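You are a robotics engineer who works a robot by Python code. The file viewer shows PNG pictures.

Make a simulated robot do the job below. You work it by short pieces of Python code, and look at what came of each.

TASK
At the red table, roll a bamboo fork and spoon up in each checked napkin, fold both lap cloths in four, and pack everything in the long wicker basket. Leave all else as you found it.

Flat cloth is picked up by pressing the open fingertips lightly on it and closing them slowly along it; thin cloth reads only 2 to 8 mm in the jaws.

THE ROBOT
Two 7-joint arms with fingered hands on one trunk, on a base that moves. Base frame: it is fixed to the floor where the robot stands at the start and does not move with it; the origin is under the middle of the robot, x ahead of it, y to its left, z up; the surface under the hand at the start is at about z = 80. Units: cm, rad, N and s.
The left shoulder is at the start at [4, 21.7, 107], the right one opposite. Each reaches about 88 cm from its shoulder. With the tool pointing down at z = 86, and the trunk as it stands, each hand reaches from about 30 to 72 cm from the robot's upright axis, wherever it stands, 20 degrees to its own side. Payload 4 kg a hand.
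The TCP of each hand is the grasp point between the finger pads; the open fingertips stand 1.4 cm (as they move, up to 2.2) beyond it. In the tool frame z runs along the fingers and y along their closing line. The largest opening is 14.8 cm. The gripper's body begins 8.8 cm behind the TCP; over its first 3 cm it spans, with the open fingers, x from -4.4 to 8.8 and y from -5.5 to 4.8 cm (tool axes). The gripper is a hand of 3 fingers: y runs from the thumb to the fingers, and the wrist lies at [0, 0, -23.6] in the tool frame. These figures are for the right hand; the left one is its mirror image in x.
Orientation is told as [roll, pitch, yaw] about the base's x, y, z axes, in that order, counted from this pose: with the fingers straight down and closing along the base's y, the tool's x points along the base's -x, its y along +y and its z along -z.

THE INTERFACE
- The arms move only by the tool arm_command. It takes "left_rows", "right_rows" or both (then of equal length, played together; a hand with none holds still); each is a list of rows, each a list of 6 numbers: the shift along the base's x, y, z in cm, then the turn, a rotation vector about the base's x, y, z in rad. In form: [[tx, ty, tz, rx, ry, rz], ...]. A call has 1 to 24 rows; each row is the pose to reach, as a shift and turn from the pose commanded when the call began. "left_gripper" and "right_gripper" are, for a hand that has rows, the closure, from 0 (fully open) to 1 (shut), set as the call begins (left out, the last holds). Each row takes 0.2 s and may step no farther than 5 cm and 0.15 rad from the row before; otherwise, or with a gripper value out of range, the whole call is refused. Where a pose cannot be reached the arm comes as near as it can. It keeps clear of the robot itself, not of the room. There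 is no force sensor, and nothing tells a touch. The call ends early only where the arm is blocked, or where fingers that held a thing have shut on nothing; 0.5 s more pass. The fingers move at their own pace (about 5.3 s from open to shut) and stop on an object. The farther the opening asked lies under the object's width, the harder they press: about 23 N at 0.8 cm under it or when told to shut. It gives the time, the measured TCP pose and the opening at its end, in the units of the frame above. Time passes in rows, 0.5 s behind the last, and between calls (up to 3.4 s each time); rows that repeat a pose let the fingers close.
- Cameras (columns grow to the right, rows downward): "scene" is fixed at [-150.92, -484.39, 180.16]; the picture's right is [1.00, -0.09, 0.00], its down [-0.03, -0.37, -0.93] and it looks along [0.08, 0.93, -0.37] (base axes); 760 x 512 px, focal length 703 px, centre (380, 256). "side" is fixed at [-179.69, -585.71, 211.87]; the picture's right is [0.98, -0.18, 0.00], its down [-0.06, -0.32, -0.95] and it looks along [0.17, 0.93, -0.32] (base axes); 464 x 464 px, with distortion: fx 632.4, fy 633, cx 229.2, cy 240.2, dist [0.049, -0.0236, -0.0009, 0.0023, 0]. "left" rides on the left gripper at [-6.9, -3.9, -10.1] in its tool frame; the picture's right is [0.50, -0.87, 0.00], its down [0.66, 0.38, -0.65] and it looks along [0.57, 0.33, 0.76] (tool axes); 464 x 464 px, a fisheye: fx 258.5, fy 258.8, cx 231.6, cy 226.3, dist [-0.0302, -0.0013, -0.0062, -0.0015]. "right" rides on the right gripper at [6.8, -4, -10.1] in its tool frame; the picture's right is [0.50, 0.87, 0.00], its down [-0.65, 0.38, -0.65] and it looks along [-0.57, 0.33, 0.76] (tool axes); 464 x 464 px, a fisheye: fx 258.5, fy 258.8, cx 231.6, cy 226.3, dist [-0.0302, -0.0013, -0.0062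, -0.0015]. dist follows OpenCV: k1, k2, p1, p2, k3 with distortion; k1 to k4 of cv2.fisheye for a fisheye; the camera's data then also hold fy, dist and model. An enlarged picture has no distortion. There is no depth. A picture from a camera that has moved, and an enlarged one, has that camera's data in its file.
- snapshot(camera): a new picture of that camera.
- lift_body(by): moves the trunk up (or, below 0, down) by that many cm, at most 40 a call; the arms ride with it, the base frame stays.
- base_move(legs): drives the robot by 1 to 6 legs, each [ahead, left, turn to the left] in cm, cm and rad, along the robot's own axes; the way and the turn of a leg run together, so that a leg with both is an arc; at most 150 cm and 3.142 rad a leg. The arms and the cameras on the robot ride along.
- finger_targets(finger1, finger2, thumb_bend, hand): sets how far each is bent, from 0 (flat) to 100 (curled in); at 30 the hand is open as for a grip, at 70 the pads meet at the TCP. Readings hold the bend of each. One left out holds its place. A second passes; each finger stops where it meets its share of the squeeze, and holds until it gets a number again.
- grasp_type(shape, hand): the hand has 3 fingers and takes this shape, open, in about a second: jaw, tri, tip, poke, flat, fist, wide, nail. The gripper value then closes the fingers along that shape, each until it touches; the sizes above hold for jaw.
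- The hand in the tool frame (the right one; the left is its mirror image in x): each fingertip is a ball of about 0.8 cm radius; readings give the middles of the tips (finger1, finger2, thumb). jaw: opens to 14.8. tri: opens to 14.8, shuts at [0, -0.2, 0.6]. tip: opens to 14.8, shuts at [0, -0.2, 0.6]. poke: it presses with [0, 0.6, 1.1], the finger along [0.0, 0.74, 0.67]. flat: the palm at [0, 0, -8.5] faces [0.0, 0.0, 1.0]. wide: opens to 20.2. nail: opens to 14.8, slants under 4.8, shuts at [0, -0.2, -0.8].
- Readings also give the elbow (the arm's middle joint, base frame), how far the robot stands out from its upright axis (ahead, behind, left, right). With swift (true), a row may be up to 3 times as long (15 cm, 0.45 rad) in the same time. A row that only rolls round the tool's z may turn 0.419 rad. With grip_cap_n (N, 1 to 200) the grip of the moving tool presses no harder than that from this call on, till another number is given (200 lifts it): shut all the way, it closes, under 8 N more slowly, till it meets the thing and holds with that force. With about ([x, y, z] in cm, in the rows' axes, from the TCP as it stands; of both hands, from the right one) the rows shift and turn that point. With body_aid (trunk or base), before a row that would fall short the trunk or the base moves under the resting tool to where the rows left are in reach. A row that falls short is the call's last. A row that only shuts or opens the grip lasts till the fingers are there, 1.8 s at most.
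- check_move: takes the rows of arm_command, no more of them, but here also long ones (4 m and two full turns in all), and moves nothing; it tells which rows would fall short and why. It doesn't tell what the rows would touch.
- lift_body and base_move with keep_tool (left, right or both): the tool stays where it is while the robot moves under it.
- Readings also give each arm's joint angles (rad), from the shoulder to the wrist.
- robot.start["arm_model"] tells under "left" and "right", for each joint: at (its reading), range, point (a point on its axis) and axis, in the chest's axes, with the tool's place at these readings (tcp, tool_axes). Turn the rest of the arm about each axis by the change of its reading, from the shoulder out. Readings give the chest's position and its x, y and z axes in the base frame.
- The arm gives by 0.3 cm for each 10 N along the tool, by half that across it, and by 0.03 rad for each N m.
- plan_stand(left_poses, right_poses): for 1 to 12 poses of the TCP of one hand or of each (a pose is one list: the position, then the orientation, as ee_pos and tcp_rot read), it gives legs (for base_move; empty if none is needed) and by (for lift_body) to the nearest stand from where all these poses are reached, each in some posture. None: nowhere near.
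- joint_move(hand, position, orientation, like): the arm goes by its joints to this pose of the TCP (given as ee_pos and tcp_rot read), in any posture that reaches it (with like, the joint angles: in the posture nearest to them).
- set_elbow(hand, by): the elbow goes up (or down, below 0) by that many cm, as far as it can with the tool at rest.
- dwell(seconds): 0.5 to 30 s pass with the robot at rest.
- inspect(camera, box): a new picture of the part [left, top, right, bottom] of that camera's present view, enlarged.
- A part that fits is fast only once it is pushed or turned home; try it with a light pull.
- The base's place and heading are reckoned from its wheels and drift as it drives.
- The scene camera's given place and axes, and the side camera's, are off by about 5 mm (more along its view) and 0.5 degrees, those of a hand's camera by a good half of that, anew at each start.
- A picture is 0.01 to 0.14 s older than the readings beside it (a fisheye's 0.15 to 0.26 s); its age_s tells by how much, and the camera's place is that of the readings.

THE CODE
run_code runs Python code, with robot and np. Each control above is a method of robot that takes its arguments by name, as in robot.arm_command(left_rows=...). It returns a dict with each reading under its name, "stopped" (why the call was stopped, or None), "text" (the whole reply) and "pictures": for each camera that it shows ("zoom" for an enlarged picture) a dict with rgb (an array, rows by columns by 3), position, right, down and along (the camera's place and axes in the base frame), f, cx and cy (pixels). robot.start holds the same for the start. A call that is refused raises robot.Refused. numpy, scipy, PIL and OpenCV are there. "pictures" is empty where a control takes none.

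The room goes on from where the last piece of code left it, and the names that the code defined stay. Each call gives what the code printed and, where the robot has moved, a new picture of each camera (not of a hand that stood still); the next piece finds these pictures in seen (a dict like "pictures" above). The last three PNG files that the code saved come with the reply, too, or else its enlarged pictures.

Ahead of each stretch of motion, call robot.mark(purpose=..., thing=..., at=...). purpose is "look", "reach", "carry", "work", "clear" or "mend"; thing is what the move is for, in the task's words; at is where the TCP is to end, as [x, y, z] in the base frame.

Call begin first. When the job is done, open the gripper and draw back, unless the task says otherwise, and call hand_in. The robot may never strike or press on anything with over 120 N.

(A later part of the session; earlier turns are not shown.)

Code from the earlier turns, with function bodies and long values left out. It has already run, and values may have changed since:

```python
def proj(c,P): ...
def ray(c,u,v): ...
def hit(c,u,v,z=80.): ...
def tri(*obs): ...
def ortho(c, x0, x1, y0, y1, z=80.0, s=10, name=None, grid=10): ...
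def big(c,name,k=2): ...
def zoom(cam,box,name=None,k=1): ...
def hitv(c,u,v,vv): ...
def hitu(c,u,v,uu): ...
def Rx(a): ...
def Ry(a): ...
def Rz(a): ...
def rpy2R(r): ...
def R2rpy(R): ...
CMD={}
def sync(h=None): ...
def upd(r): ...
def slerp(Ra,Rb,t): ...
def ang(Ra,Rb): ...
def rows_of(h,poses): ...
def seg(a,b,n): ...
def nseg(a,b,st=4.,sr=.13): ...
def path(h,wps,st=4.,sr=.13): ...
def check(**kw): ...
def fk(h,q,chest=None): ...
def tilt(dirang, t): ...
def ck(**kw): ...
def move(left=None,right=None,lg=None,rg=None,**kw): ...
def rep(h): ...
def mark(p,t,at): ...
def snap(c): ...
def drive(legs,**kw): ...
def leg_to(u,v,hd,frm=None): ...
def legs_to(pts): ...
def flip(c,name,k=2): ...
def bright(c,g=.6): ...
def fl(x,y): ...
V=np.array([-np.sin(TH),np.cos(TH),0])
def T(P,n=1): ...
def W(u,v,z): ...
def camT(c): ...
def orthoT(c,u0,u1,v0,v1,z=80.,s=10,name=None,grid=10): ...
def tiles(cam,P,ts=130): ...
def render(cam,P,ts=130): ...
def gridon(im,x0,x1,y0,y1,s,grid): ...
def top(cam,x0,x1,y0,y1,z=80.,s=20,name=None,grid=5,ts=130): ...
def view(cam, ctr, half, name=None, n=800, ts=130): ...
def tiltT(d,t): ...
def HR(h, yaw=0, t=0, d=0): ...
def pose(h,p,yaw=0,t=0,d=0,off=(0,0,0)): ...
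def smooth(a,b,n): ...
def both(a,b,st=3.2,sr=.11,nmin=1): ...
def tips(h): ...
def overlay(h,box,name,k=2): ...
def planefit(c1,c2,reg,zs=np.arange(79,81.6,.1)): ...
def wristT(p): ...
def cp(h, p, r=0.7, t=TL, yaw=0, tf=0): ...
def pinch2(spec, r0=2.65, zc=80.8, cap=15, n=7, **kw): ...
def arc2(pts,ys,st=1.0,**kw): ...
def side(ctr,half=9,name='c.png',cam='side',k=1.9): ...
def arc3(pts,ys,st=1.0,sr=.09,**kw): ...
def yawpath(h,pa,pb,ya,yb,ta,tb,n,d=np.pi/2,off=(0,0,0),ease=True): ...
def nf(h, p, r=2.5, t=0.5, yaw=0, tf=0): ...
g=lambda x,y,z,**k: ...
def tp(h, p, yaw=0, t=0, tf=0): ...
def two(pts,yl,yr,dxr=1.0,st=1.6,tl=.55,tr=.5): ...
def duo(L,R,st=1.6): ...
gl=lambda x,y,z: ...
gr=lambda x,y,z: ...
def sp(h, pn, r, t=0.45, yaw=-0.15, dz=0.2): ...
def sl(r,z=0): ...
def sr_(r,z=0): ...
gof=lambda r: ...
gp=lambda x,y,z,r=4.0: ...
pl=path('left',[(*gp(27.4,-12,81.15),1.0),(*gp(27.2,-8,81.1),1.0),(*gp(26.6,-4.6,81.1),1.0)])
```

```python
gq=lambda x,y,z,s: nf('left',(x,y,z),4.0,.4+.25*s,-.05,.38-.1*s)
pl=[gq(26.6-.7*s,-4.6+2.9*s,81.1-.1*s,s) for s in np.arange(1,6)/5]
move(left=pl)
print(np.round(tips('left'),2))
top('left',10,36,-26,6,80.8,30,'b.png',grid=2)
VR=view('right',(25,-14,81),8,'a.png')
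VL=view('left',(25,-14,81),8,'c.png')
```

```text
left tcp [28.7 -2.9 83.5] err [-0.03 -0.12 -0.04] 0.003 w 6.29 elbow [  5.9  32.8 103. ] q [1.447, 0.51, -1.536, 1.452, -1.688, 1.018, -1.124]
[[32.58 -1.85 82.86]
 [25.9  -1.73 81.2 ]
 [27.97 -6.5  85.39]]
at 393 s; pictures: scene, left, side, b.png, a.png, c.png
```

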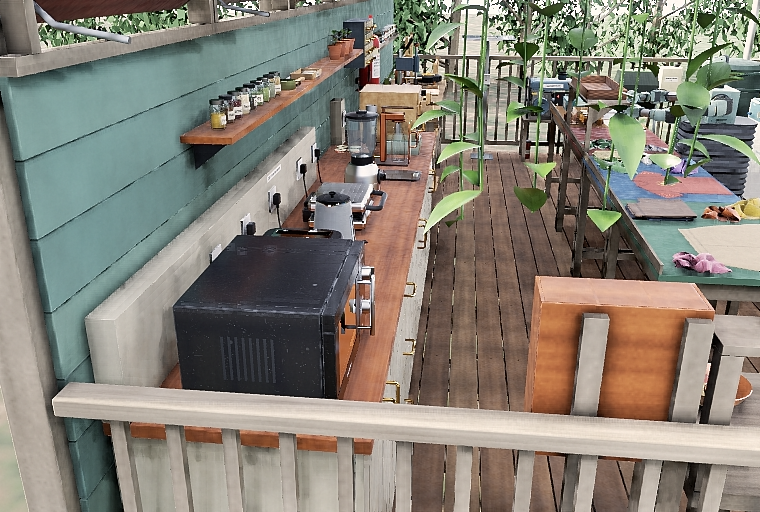

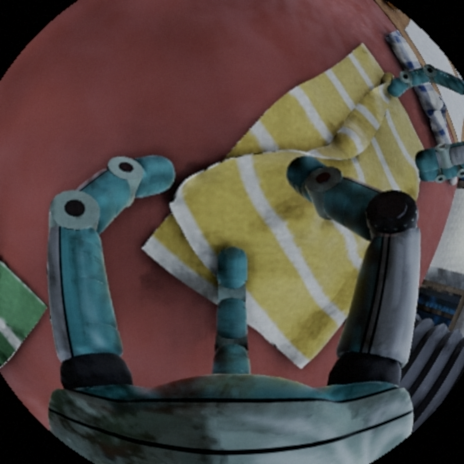

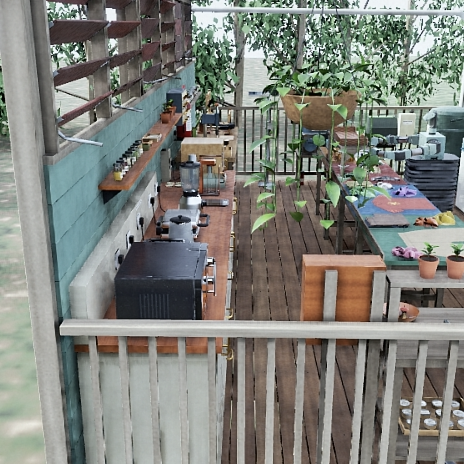

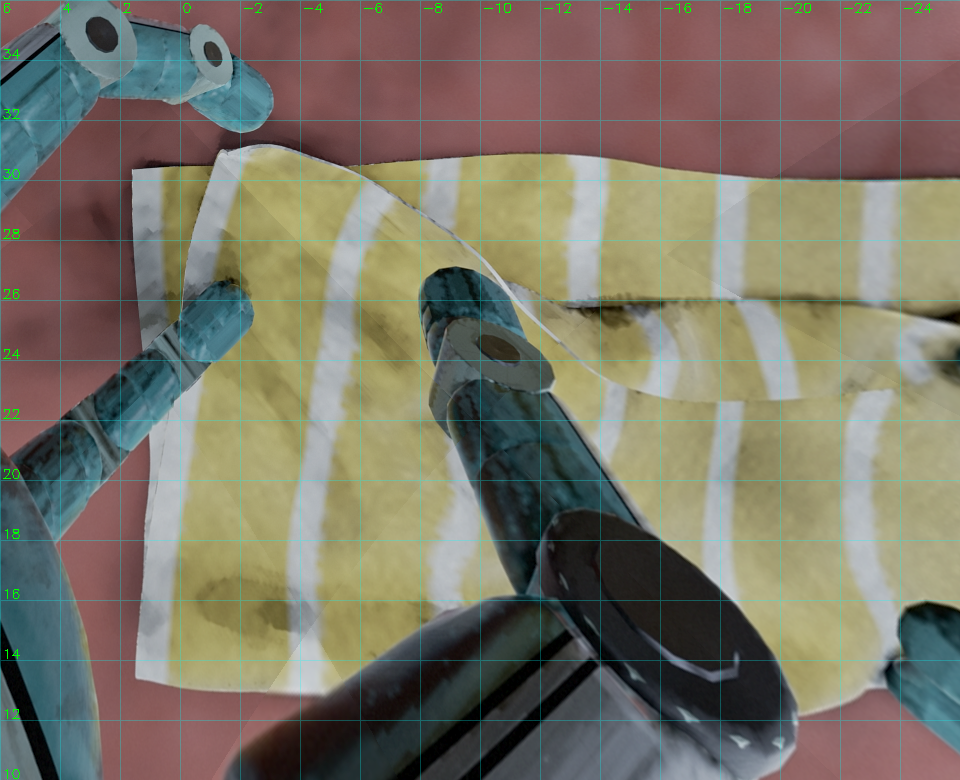

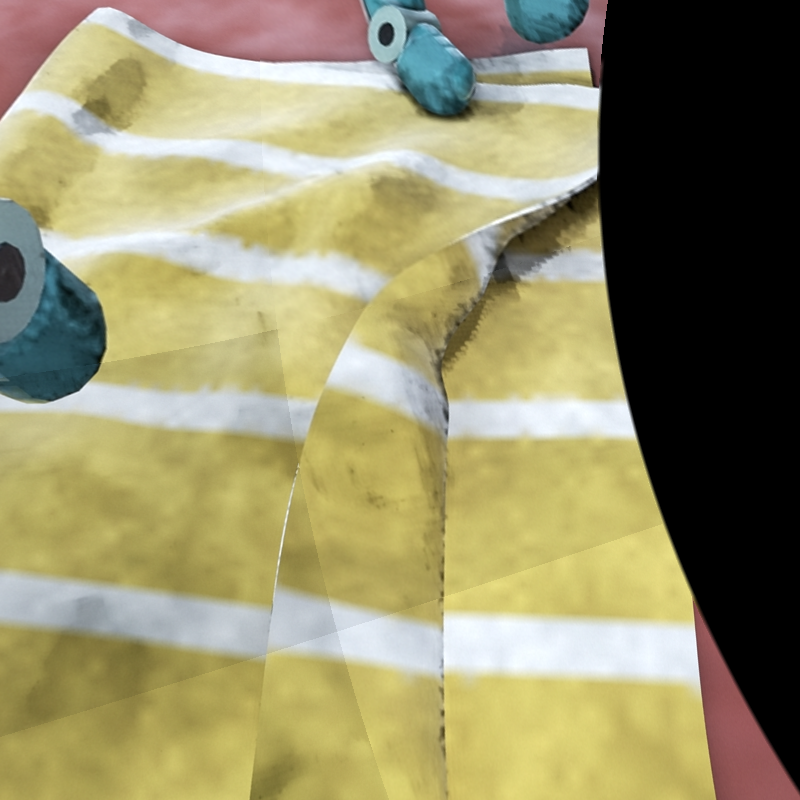

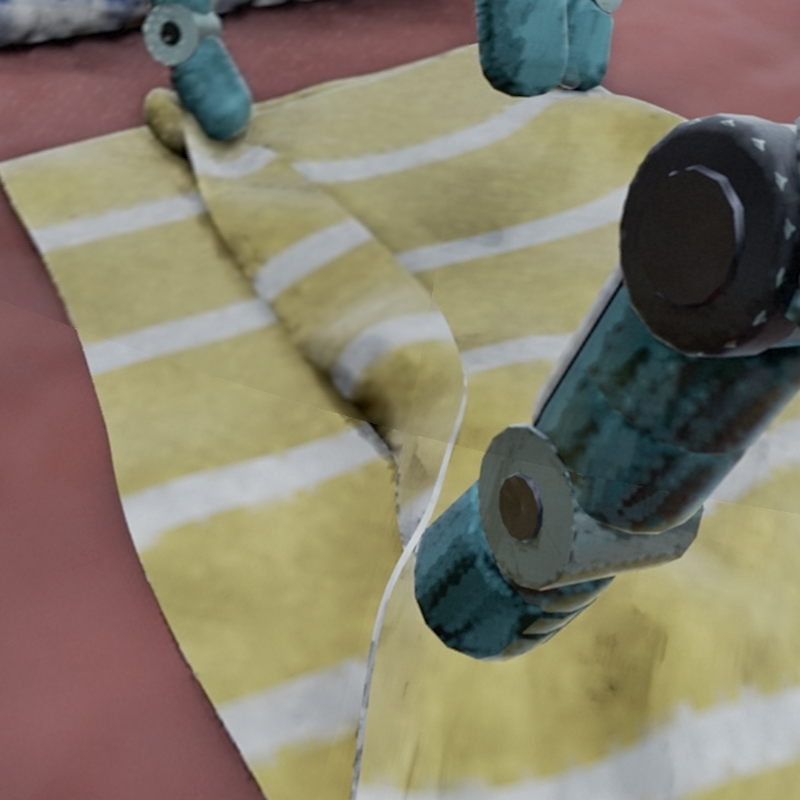

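```python
def th(h,p,r,t,yaw=0,tf=0):
    R=cp(h,(0,0,0),r,t=t,yaw=yaw,tf=tf)[1]
    return (W(*p)-R@np.array([0,-r,.6]),R)
RP=6.1
a=CMD['right'];b=(a[0]+[0,0,2.6],a[1])
e=th('right',(21.8,-12,83.2),RP,-.25,0,.15)
pr=seg(a,b,2)+smooth(b,e,8)
pr+=seg(e,th('right',(22.2,-11.6,81.6),RP,-.25,0,.15),2)
for p in pr: print([np.round(T(p[0]+p[1]@np.array(o)),1) for o in ((.866*RP,RP/2,.6),(-.866*RP,RP/2,.6),(0,-RP,.6))],np.round(wristT(p),1))
print(ck(right=pr))
```

```text
[array([ 24. , -26.8,  82.4]), array([ 13.7, -24.7,  82.3]), array([ 20.4, -17.8,  86.7])] [ 16.9 -34.4 105. ]
[array([ 24. , -26.8,  83.7]), array([ 13.7, -24.7,  83.6]), array([ 20.4, -17.8,  88. ])] [ 16.9 -34.4 106.3]
[array([ 24.3, -26.4,  83.9]), array([ 13.9, -24.4,  83.6]), array([ 20.5, -17.2,  87.6])] [ 17.1 -32.6 106.9]
[array([ 24.6, -25.8,  84.2]), array([ 14.2, -24. ,  83.7]), array([ 20.7, -16.4,  87.1])] [ 17.3 -30.  107.7]
[array([ 25. , -25. ,  84.6]), array([ 14.6, -23.5,  83.8]), array([ 20.9, -15.4,  86.4])] [ 17.6 -26.9 108.3]
[array([ 25.4, -24.1,  85. ]), array([ 14.9, -22.9,  83.9]), array([ 21.1, -14.5,  85.6])] [ 17.8 -23.3 108.7]
[array([ 25.8, -23.2,  85.4]), array([ 15.3, -22.3,  84.1]), array([ 21.3, -13.6,  84.9])] [ 17.9 -19.8 108.8]
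[array([ 26.2, -22.2,  85.7]), array([ 15.7, -21.7,  84.3]), array([ 21.5, -12.9,  84.2])] [ 18.  -16.5 108.6]
[array([ 26.5, -21.4,  86. ]), array([ 16. , -21.2,  84.5]), array([ 21.7, -12.4,  83.6])] [ 18.1 -13.8 108.2]
[array([ 26.7, -20.9,  86.2]), array([ 16.2, -20.9,  84.6]), array([ 21.8, -12. ,  83.2])] [ 18.1 -11.9 107.9]
[array([ 26.9, -20.7,  85.4]), array([ 16.4, -20.7,  83.8]), array([ 22. , -11.8,  82.4])] [ 18.3 -11.7 107.1]
[array([ 27.1, -20.5,  84.6]), array([ 16.6, -20.5,  83. ]), array([ 22.2, -11.6,  81.6])] [ 18.5 -11.5 106.3]
['every row is in reach']
at 393 s; pictures: scene, side
```

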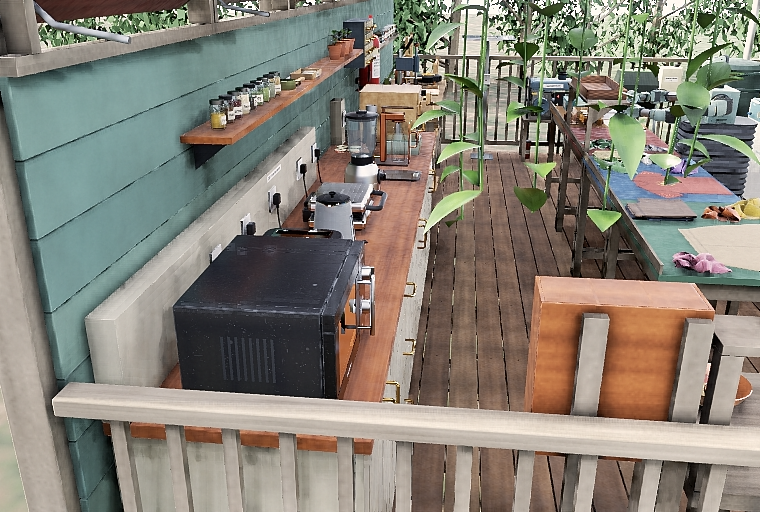

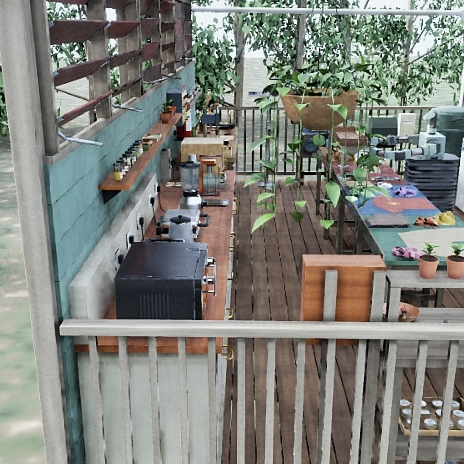

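```python
mark('mend','yellow lap cloth',W(22.2,-11.6,81.6))
move(right=pr)
print(np.round(tips('right'),2))
top('right',10,36,-32,0,80.8,30,'a.png',grid=2)
VL=view('left',(25,-16,81),8,'c.png')
```

```text
right tcp [ 21.8 -17.3  83.7] err [ 0.07 -0.12  0.  ] 0.003 w 10.56 elbow [  6.1 -36.1 110.9] q [1.698, 0.37, -1.785, 1.641, -2.311, 1.932, -0.935]
[[ 26.96 -20.29  84.68]
 [ 16.63 -20.41  83.1 ]
 [ 22.05 -11.48  81.58]]
at 396 s; pictures: scene, right, side, a.png, c.png
```

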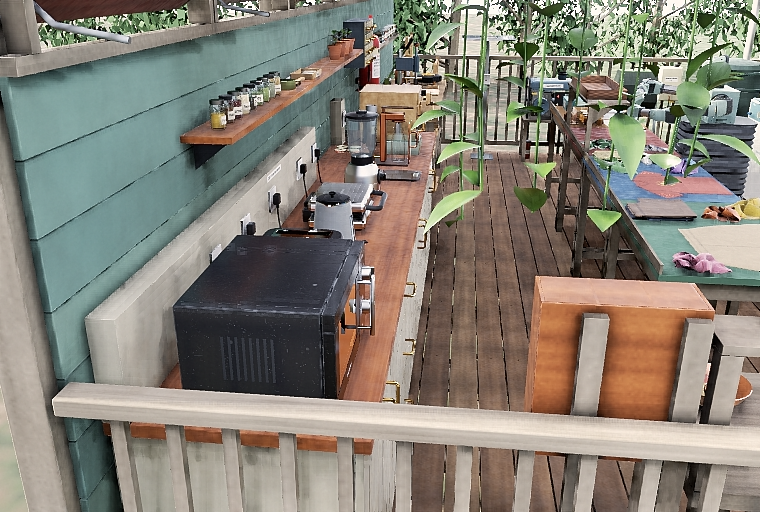

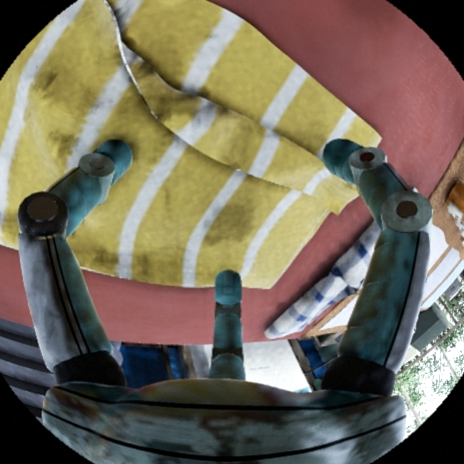

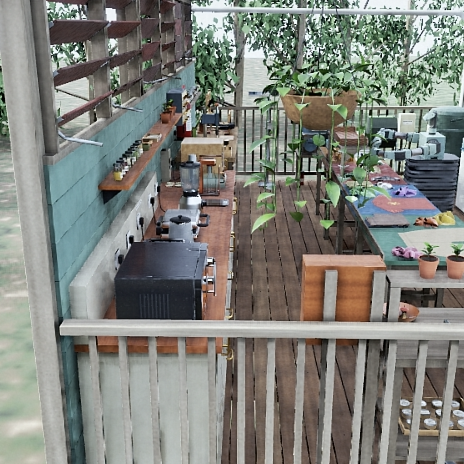

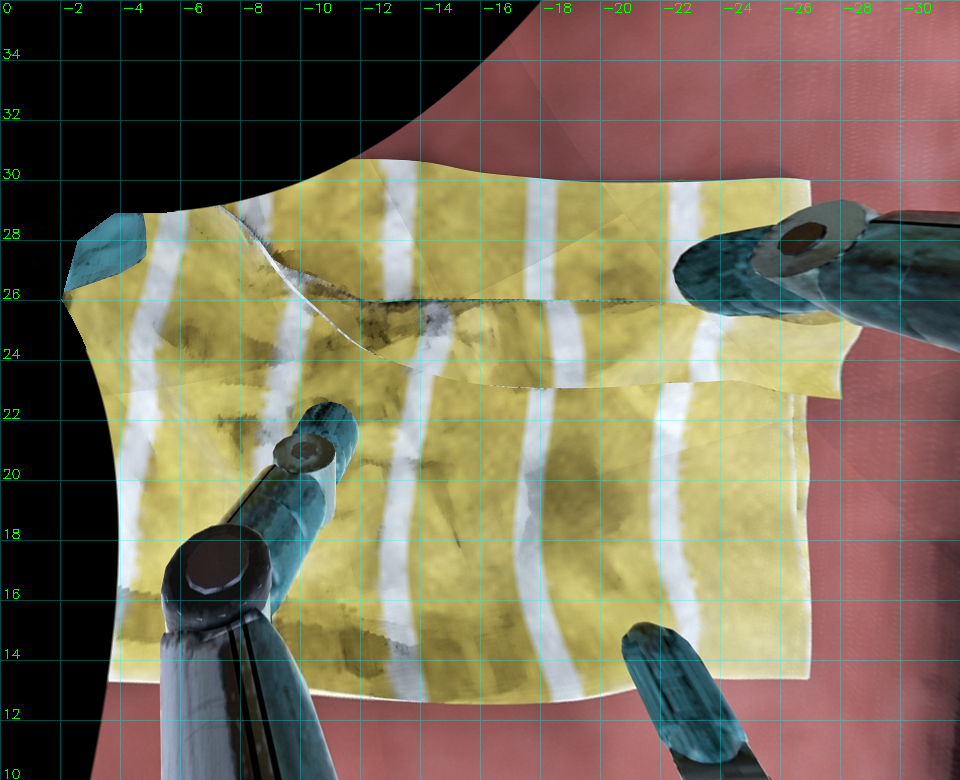

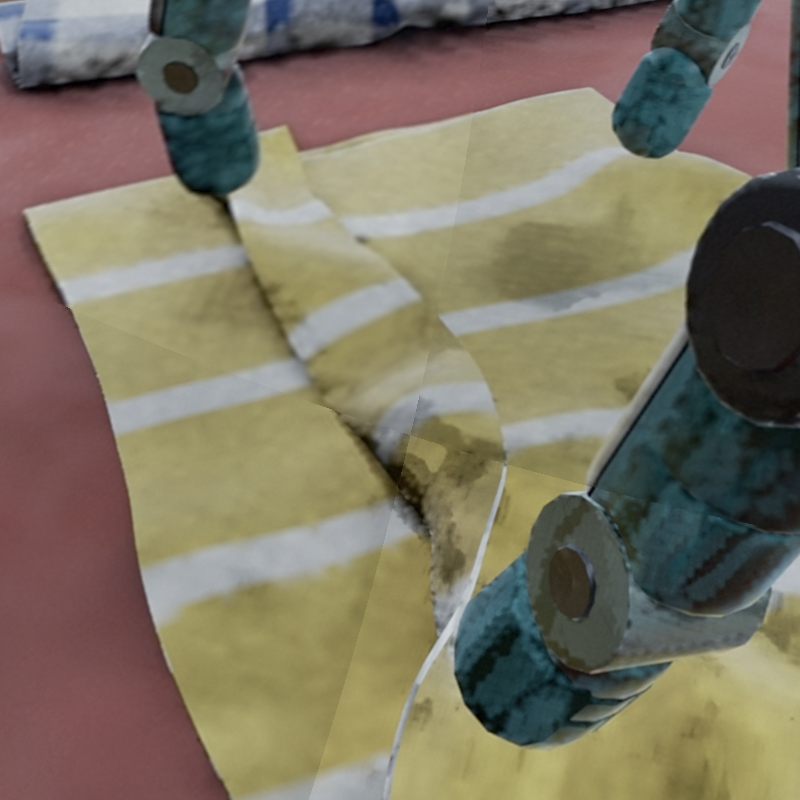

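```python
gt=lambda x,y,z,t=-.25: th('right',(x,y,z),RP,t,0,.15)
pr=path('right',[(*gt(24.7,-11.6,81.5),1.0),(*gt(26.1,-12.8,81.55),.9),(*gt(26.8,-15.5,81.6),1.0),(*gt(26.9,-21.5,81.6,-.35),1.1)])
mark('mend','yellow lap cloth',W(26.8,-29,81.6))
move(right=pr)
print(np.round(tips('right'),2))
top('right',10,36,-32,0,80.8,30,'a.png',grid=2)
VL=view('left',(25,-18,81),9,'c.png')
```

```text
right tcp [ 26.5 -26.9  84.3] err [ 0.03 -0.09  0.05] 0.004 w 10.56 elbow [  4.7 -39.3 112.1] q [1.747, 0.457, -1.899, 1.478, -2.304, 1.881, -1.154]
[[ 31.57 -29.95  85.58]
 [ 21.24 -30.05  84.  ]
 [ 26.8  -21.39  81.66]]
at 400 s; pictures: scene, right, side, a.png, c.png
```

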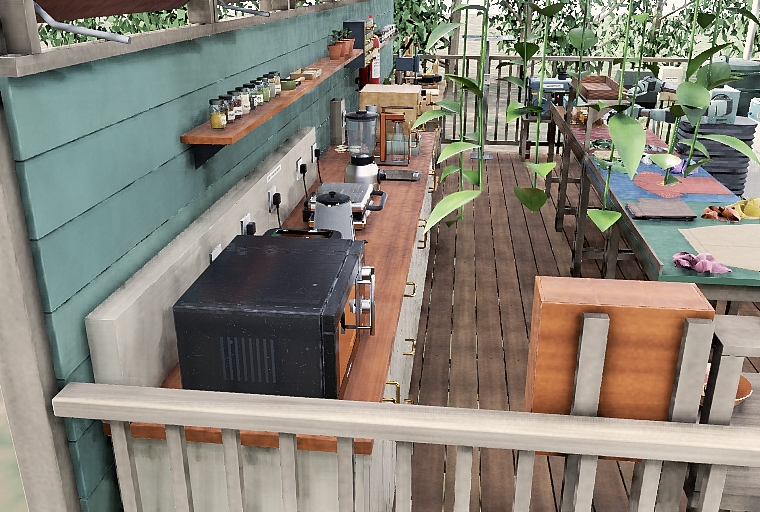

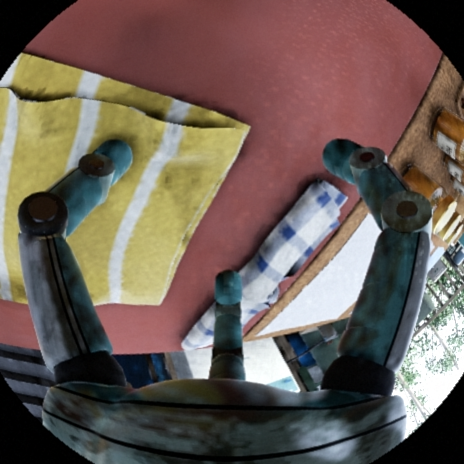

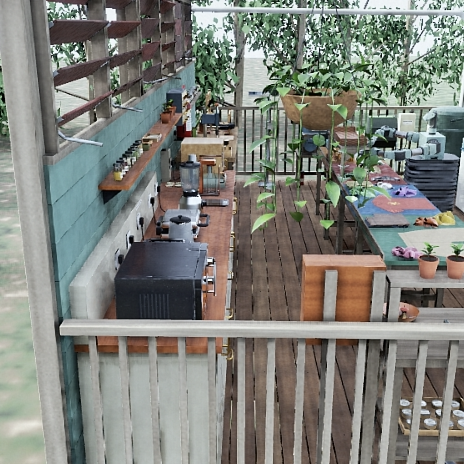

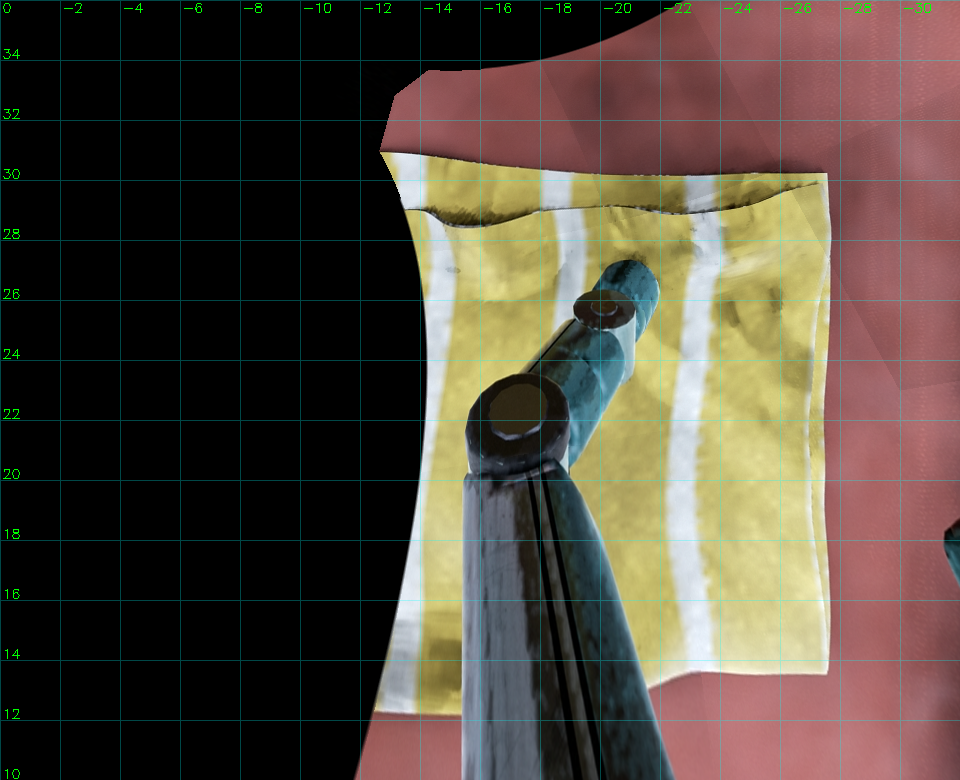

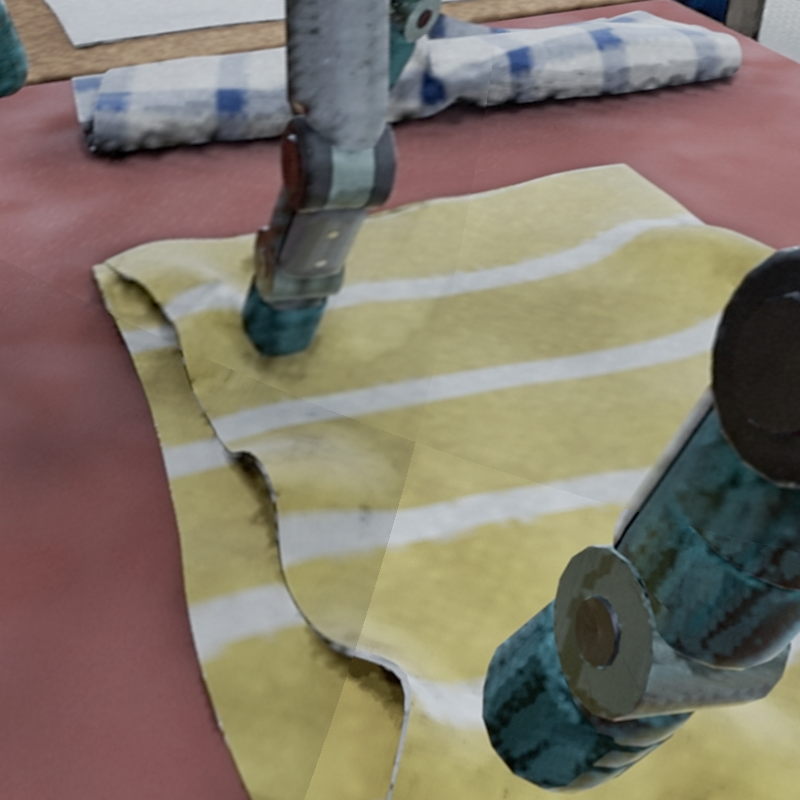

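```python
a=CMD['left']
pl=seg(a,(a[0]+[0,0,2.0],a[1]),2)
pl+=smooth(pl[-1],cp('left',(19,6,90),3.5,t=.6),9)
a=CMD['right'];b=(a[0]+[0,0,1.8]-V*1.0,a[1])
C0=np.array([20.6,-13.2])
e=tp('right',(*C0,84.2),yaw=-np.pi/2+.15)
pr=seg(a,b,2)+smooth(b,e,13)
for p in pr[1::2]: print([np.round(T(p[0]+p[1]@np.array(o)),1) for o in ((.866*RP,RP/2,.6),(-.866*RP,RP/2,.6),(0,-RP,.6))],np.round(wristT(p),1))
print(ck(left=pl+[pl[-1]]*(len(pr)-len(pl)),right=pr))
```

```text
[array([ 31.7, -31.1,  87.3]), array([ 21.2, -31.1,  85.7]), array([ 26.9, -22.5,  83.4])] [ 23.2 -19.9 107.9]
[array([ 30.5, -30.3,  87.1]), array([ 20.2, -28.6,  85.4]), array([ 27.1, -20.9,  83.5])] [ 23.4 -18.8 108.1]
[array([ 28.6, -28.9,  86.7]), array([ 18.9, -25. ,  85. ]), array([ 27.4, -18.8,  83.7])] [ 23.6 -17.5 108.3]
[array([ 26.1, -27. ,  86.2]), array([ 17.8, -20.6,  84.6]), array([ 27.6, -16.8,  83.9])] [ 23.5 -16.2 108.5]
[array([ 23.4, -24.6,  85.5]), array([ 17.1, -16.2,  84.3]), array([ 27.6, -15. ,  84.1])] [ 22.9 -15.1 108.6]
[array([ 20.9, -22. ,  84.9]), array([ 16.8, -12.3,  84.2]), array([ 27.3, -13.6,  84.2])] [ 22.  -14.2 108.6]
[array([ 19. , -19.7,  84.4]), array([16.8, -9.4, 84.2]), array([ 26.8, -12.6,  84.2])] [ 21.  -13.5 108.5]
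['every row is in reach']
at 400 s; pictures: scene, side
```

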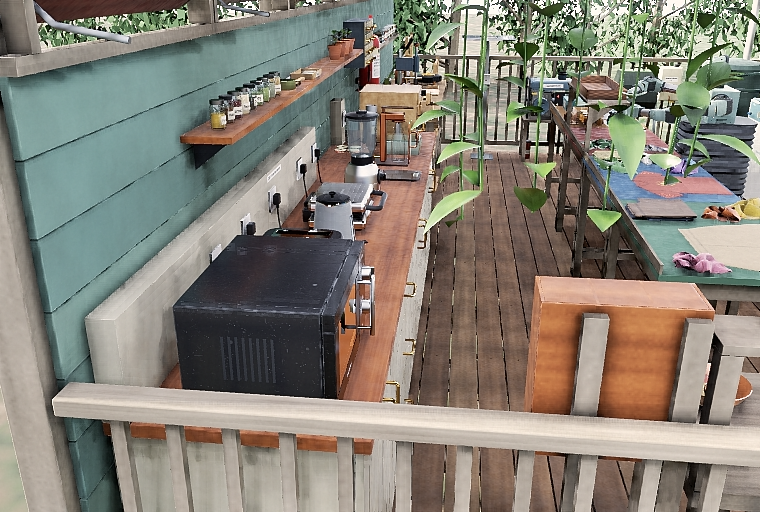

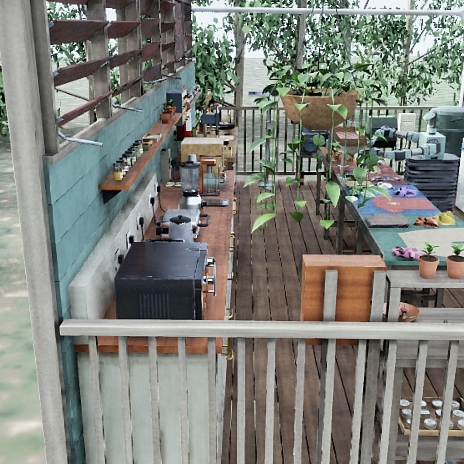

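```python
mark('reach','yellow lap cloth',W(*C0,81.5))
move(left=pl,right=pr,lg=gof(3.5))
print(np.round(tips('right'),2))
top('right',8,36,-32,6,80.6,26,'a.png',grid=2)
top('left',8,36,-32,6,80.6,26,'b.png',grid=2)
```

```text
left tcp [19.   5.1 91.4] err [-0.05 -0.17 -0.07] 0.004 w 5.56 elbow [  1.7  40.2 109.3] q [1.653, 0.747, -1.56, 1.738, -1.539, 1.328, -0.993]
right tcp [ 20.6 -13.   84.8] err [-0.02 -0.15  0.04] 0.008 w 10.56 elbow [  6.1 -37.  105.5] q [1.52, 0.393, -1.436, 1.562, -2.323, 2.072, 0.283]
[[ 18.44 -18.71  84.29]
 [ 16.71  -8.4   84.25]
 [ 26.62 -12.04  84.25]]
at 404 s; pictures: scene, right, left, side, a.png, b.png
```

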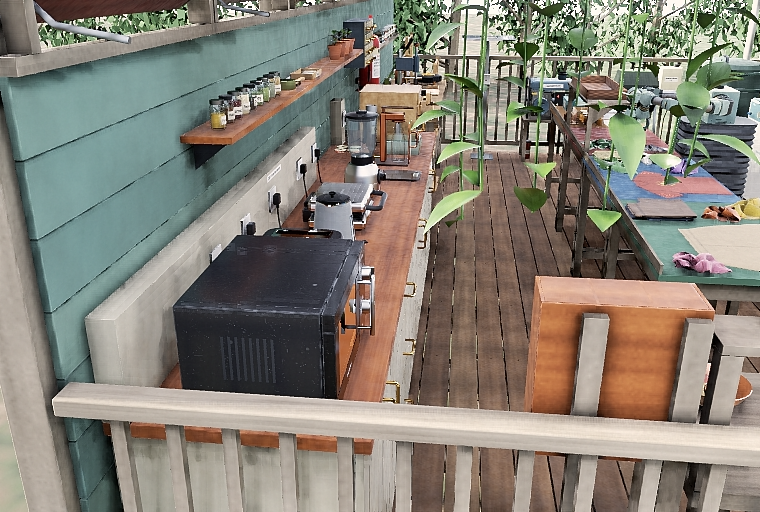

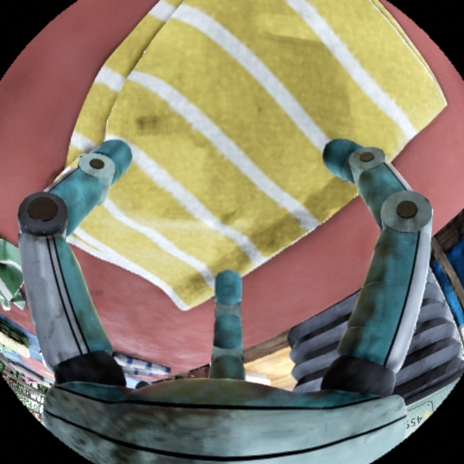

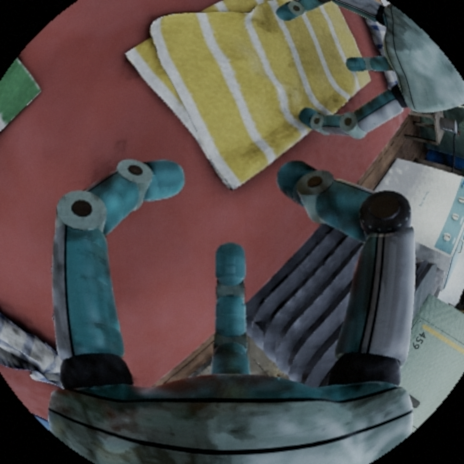

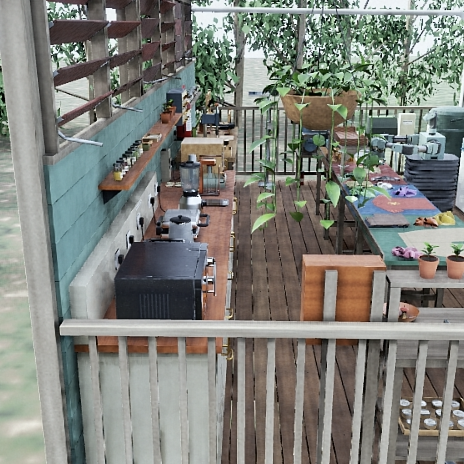

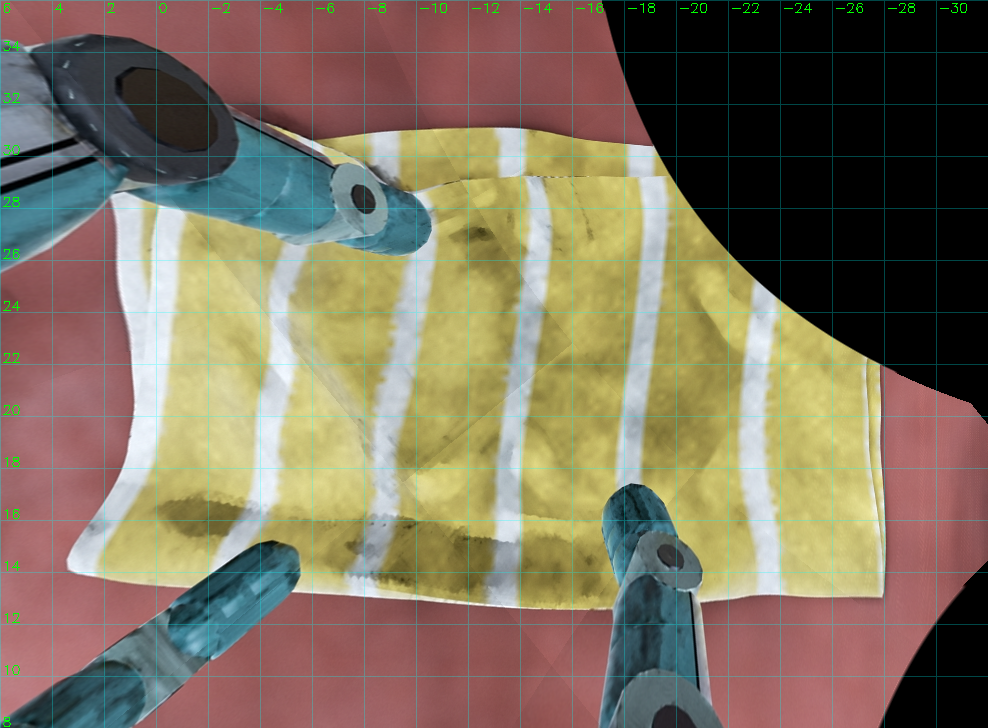

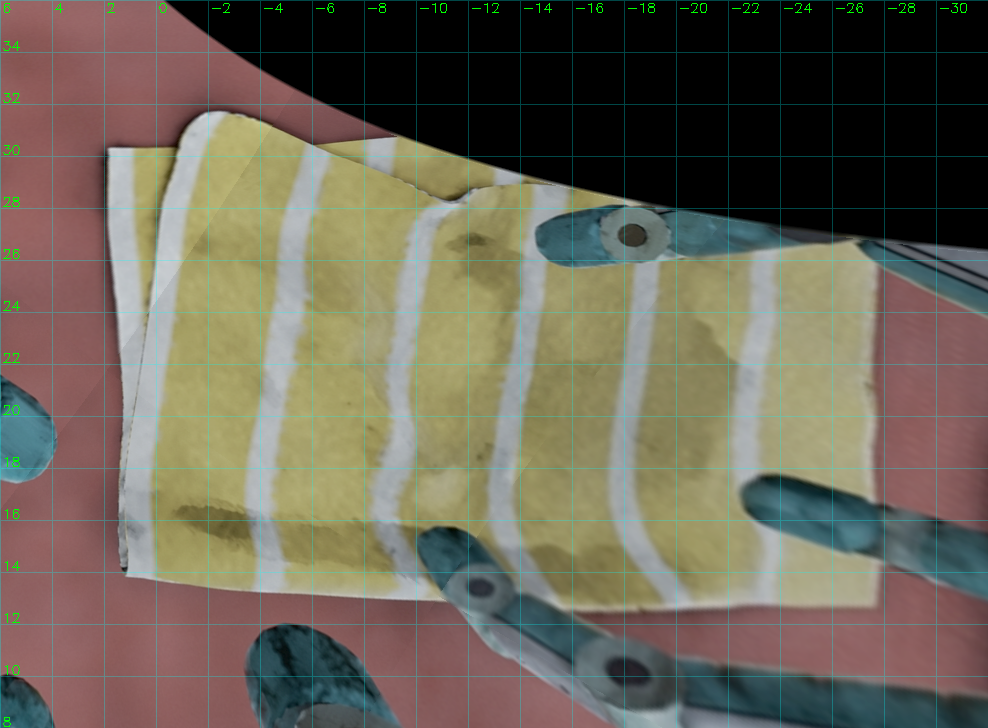

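```python
y0=-np.pi/2+.15;C1=np.array([17.2,-22.0])
pr=path('right',[(*tp('right',(*C0,81.8),yaw=y0),1.3),(*tp('right',(*C0,80.95),yaw=y0),.45)])
for i in range(1,19):
    s=i/18;s=.6*s+.4*(3*s*s-2*s**3)
    pr.append(tp('right',(C0[0]+(C1[0]-C0[0])*s**1.5,C0[1]+(C1[1]-C0[1])*s**2.2,80.95),yaw=y0+np.pi/2*s))
print(len(pr),ck(right=pr))
mark('work','yellow lap cloth',W(*C1,81.5))
move(right=pr)
print(np.round(tips('right'),2))
top('right',-1,35,-36,-6,80.6,26,'a.png',grid=2)
top('left',-1,35,-36,-6,80.6,26,'b.png',grid=2)
```

```text
22 ['every row is in reach']
right tcp [ 17.2 -21.9  81.6] err [ 0.01 -0.15  0.09] 0.004 w 10.58 elbow [  1.9 -45.3 107.3] q [1.592, 0.649, -1.655, 1.78, -2.136, 1.806, -1.18]
[[ 22.85 -24.19  80.99]
 [ 12.31 -25.61  81.02]
 [ 16.18 -15.82  81.05]]
at 409 s; pictures: scene, right, side, a.png, b.png
```

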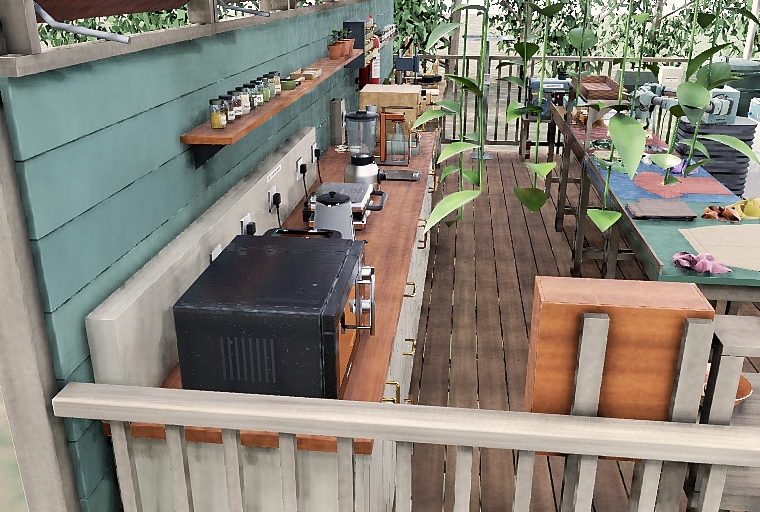

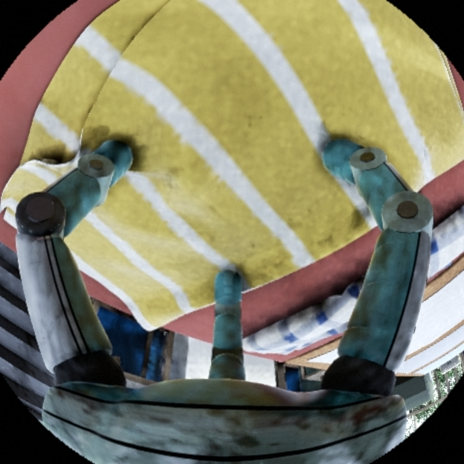

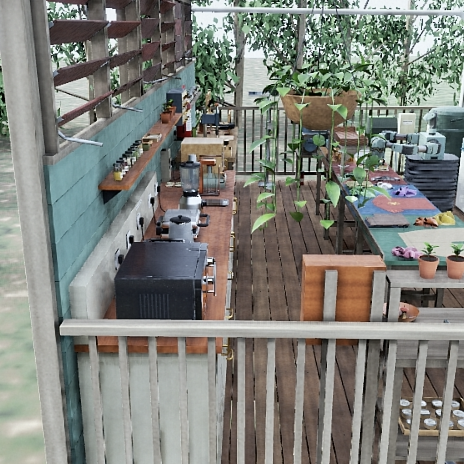

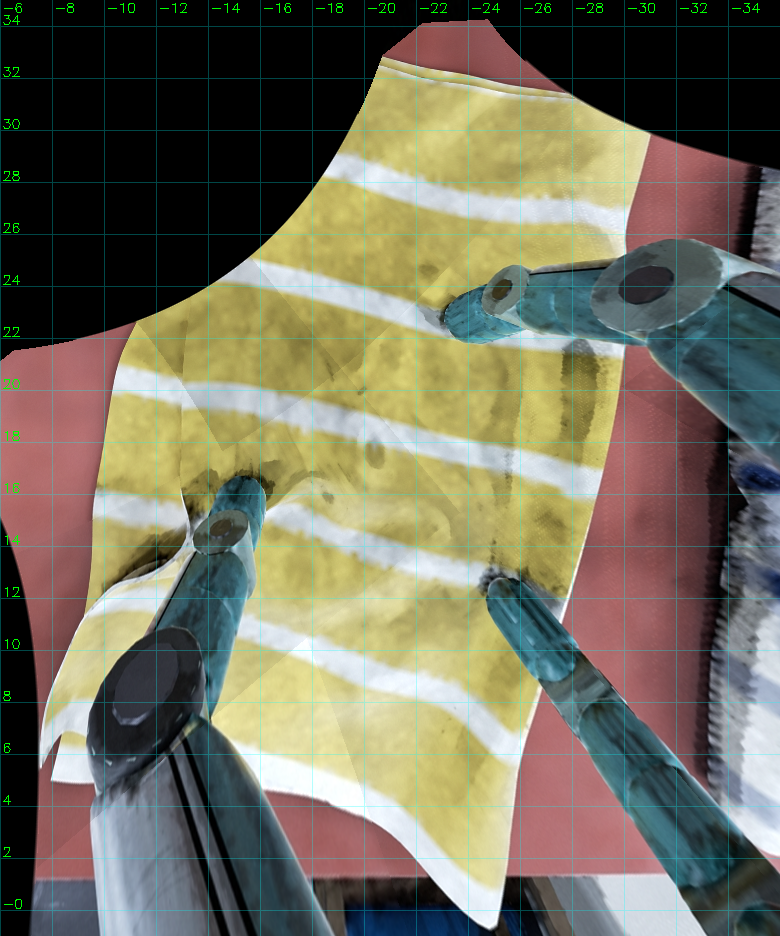

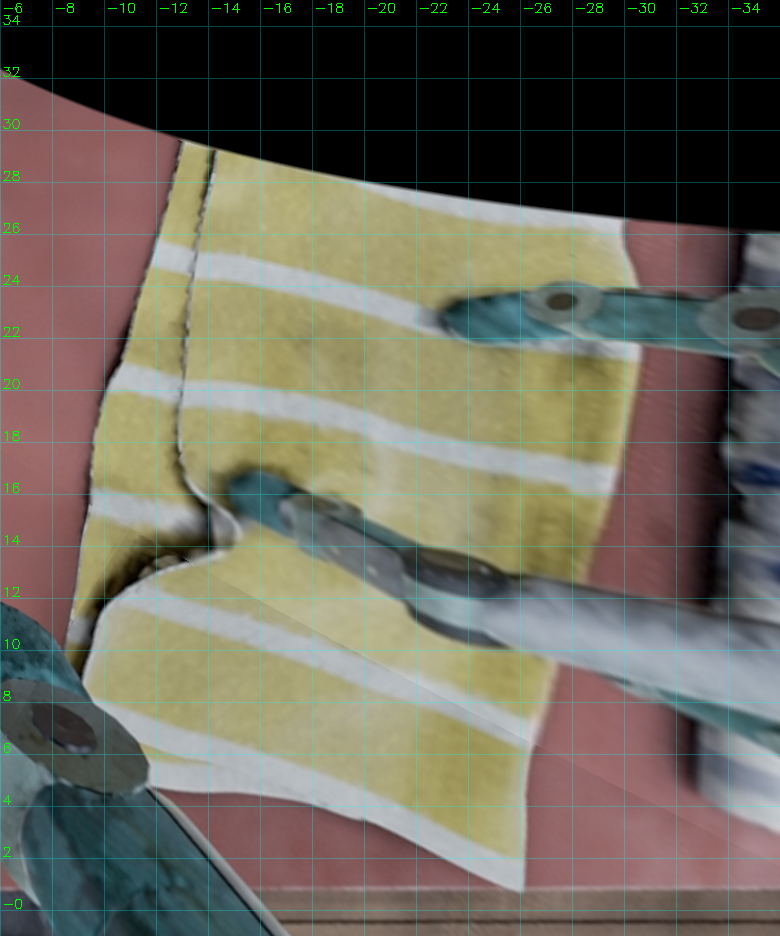

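```python
y1=y0+np.pi/2
pr=[tp('right',(*C1,80.85),yaw=y1)]+[tp('right',(C1[0]+.3*s,C1[1]+.8*s,80.85),yaw=y1+.21*s) for s in (.25,.5,.75,1)]
pr+=[tp('right',(C1[0]+.3,C1[1]+.8,82.3),yaw=y1+.21)]
move(right=pr)
mark('reach','yellow lap cloth',W(18.3,-20,84))
RM=3.4;TM=.68
A=cp('left',(18.3,-13.3,85),RM,t=TM);B=cp('right',(18.3,-26.3,85),RM,t=TM)
pr=smooth(CMD['right'],cp('right',(18,-25,86),RM,t=.35,yaw=.15),4);pr+=smooth(pr[-1],B,5)
pl=smooth(CMD['left'],A,9)
print(ck(left=pl,right=pr))
move(left=pl,right=pr,lg=gof(RM),rg=gof(RM))
print(np.round(tips('left'),2),np.round(tips('right'),2))
top('right',-1,35,-36,-6,80.6,26,'a.png',grid=2)
top('left',-1,35,-36,-6,80.6,26,'b.png',grid=2)
side((17,-18,84),13,'c.png')
```

```text
right tcp [ 17.4 -21.1  82.9] err [ 0.06 -0.12  0.02] 0.005 w 10.58 elbow [  2.3 -44.6 108.7] q [1.639, 0.623, -1.682, 1.763, -2.094, 1.803, -1.381]
['every row is in reach']
left tcp [ 18.3 -14.1  86.5] err [-0.04 -0.18 -0.06] 0.007 w 5.08 elbow [  8.1  26.8 105.1] q [1.517, 0.337, -1.553, 1.623, -1.705, 1.082, -0.628]
right tcp [ 18.2 -25.2  86.5] err [ 0.03 -0.15 -0.02] 0.003 w 5.32 elbow [ -6.2 -53.7 102.6] q [1.349, 0.956, -1.295, 1.625, -1.574, 1.522, -1.454]
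[[ 21.18 -13.11  84.92]
 [ 15.35 -13.12  84.97]
 [ 18.23 -17.15  88.17]] [[ 21.14 -26.16  85.03]
 [ 15.28 -26.2   84.96]
 [ 18.21 -22.22  88.2 ]]
at 414 s; pictures: scene, right, left, side, a.png, b.png, c.png
```

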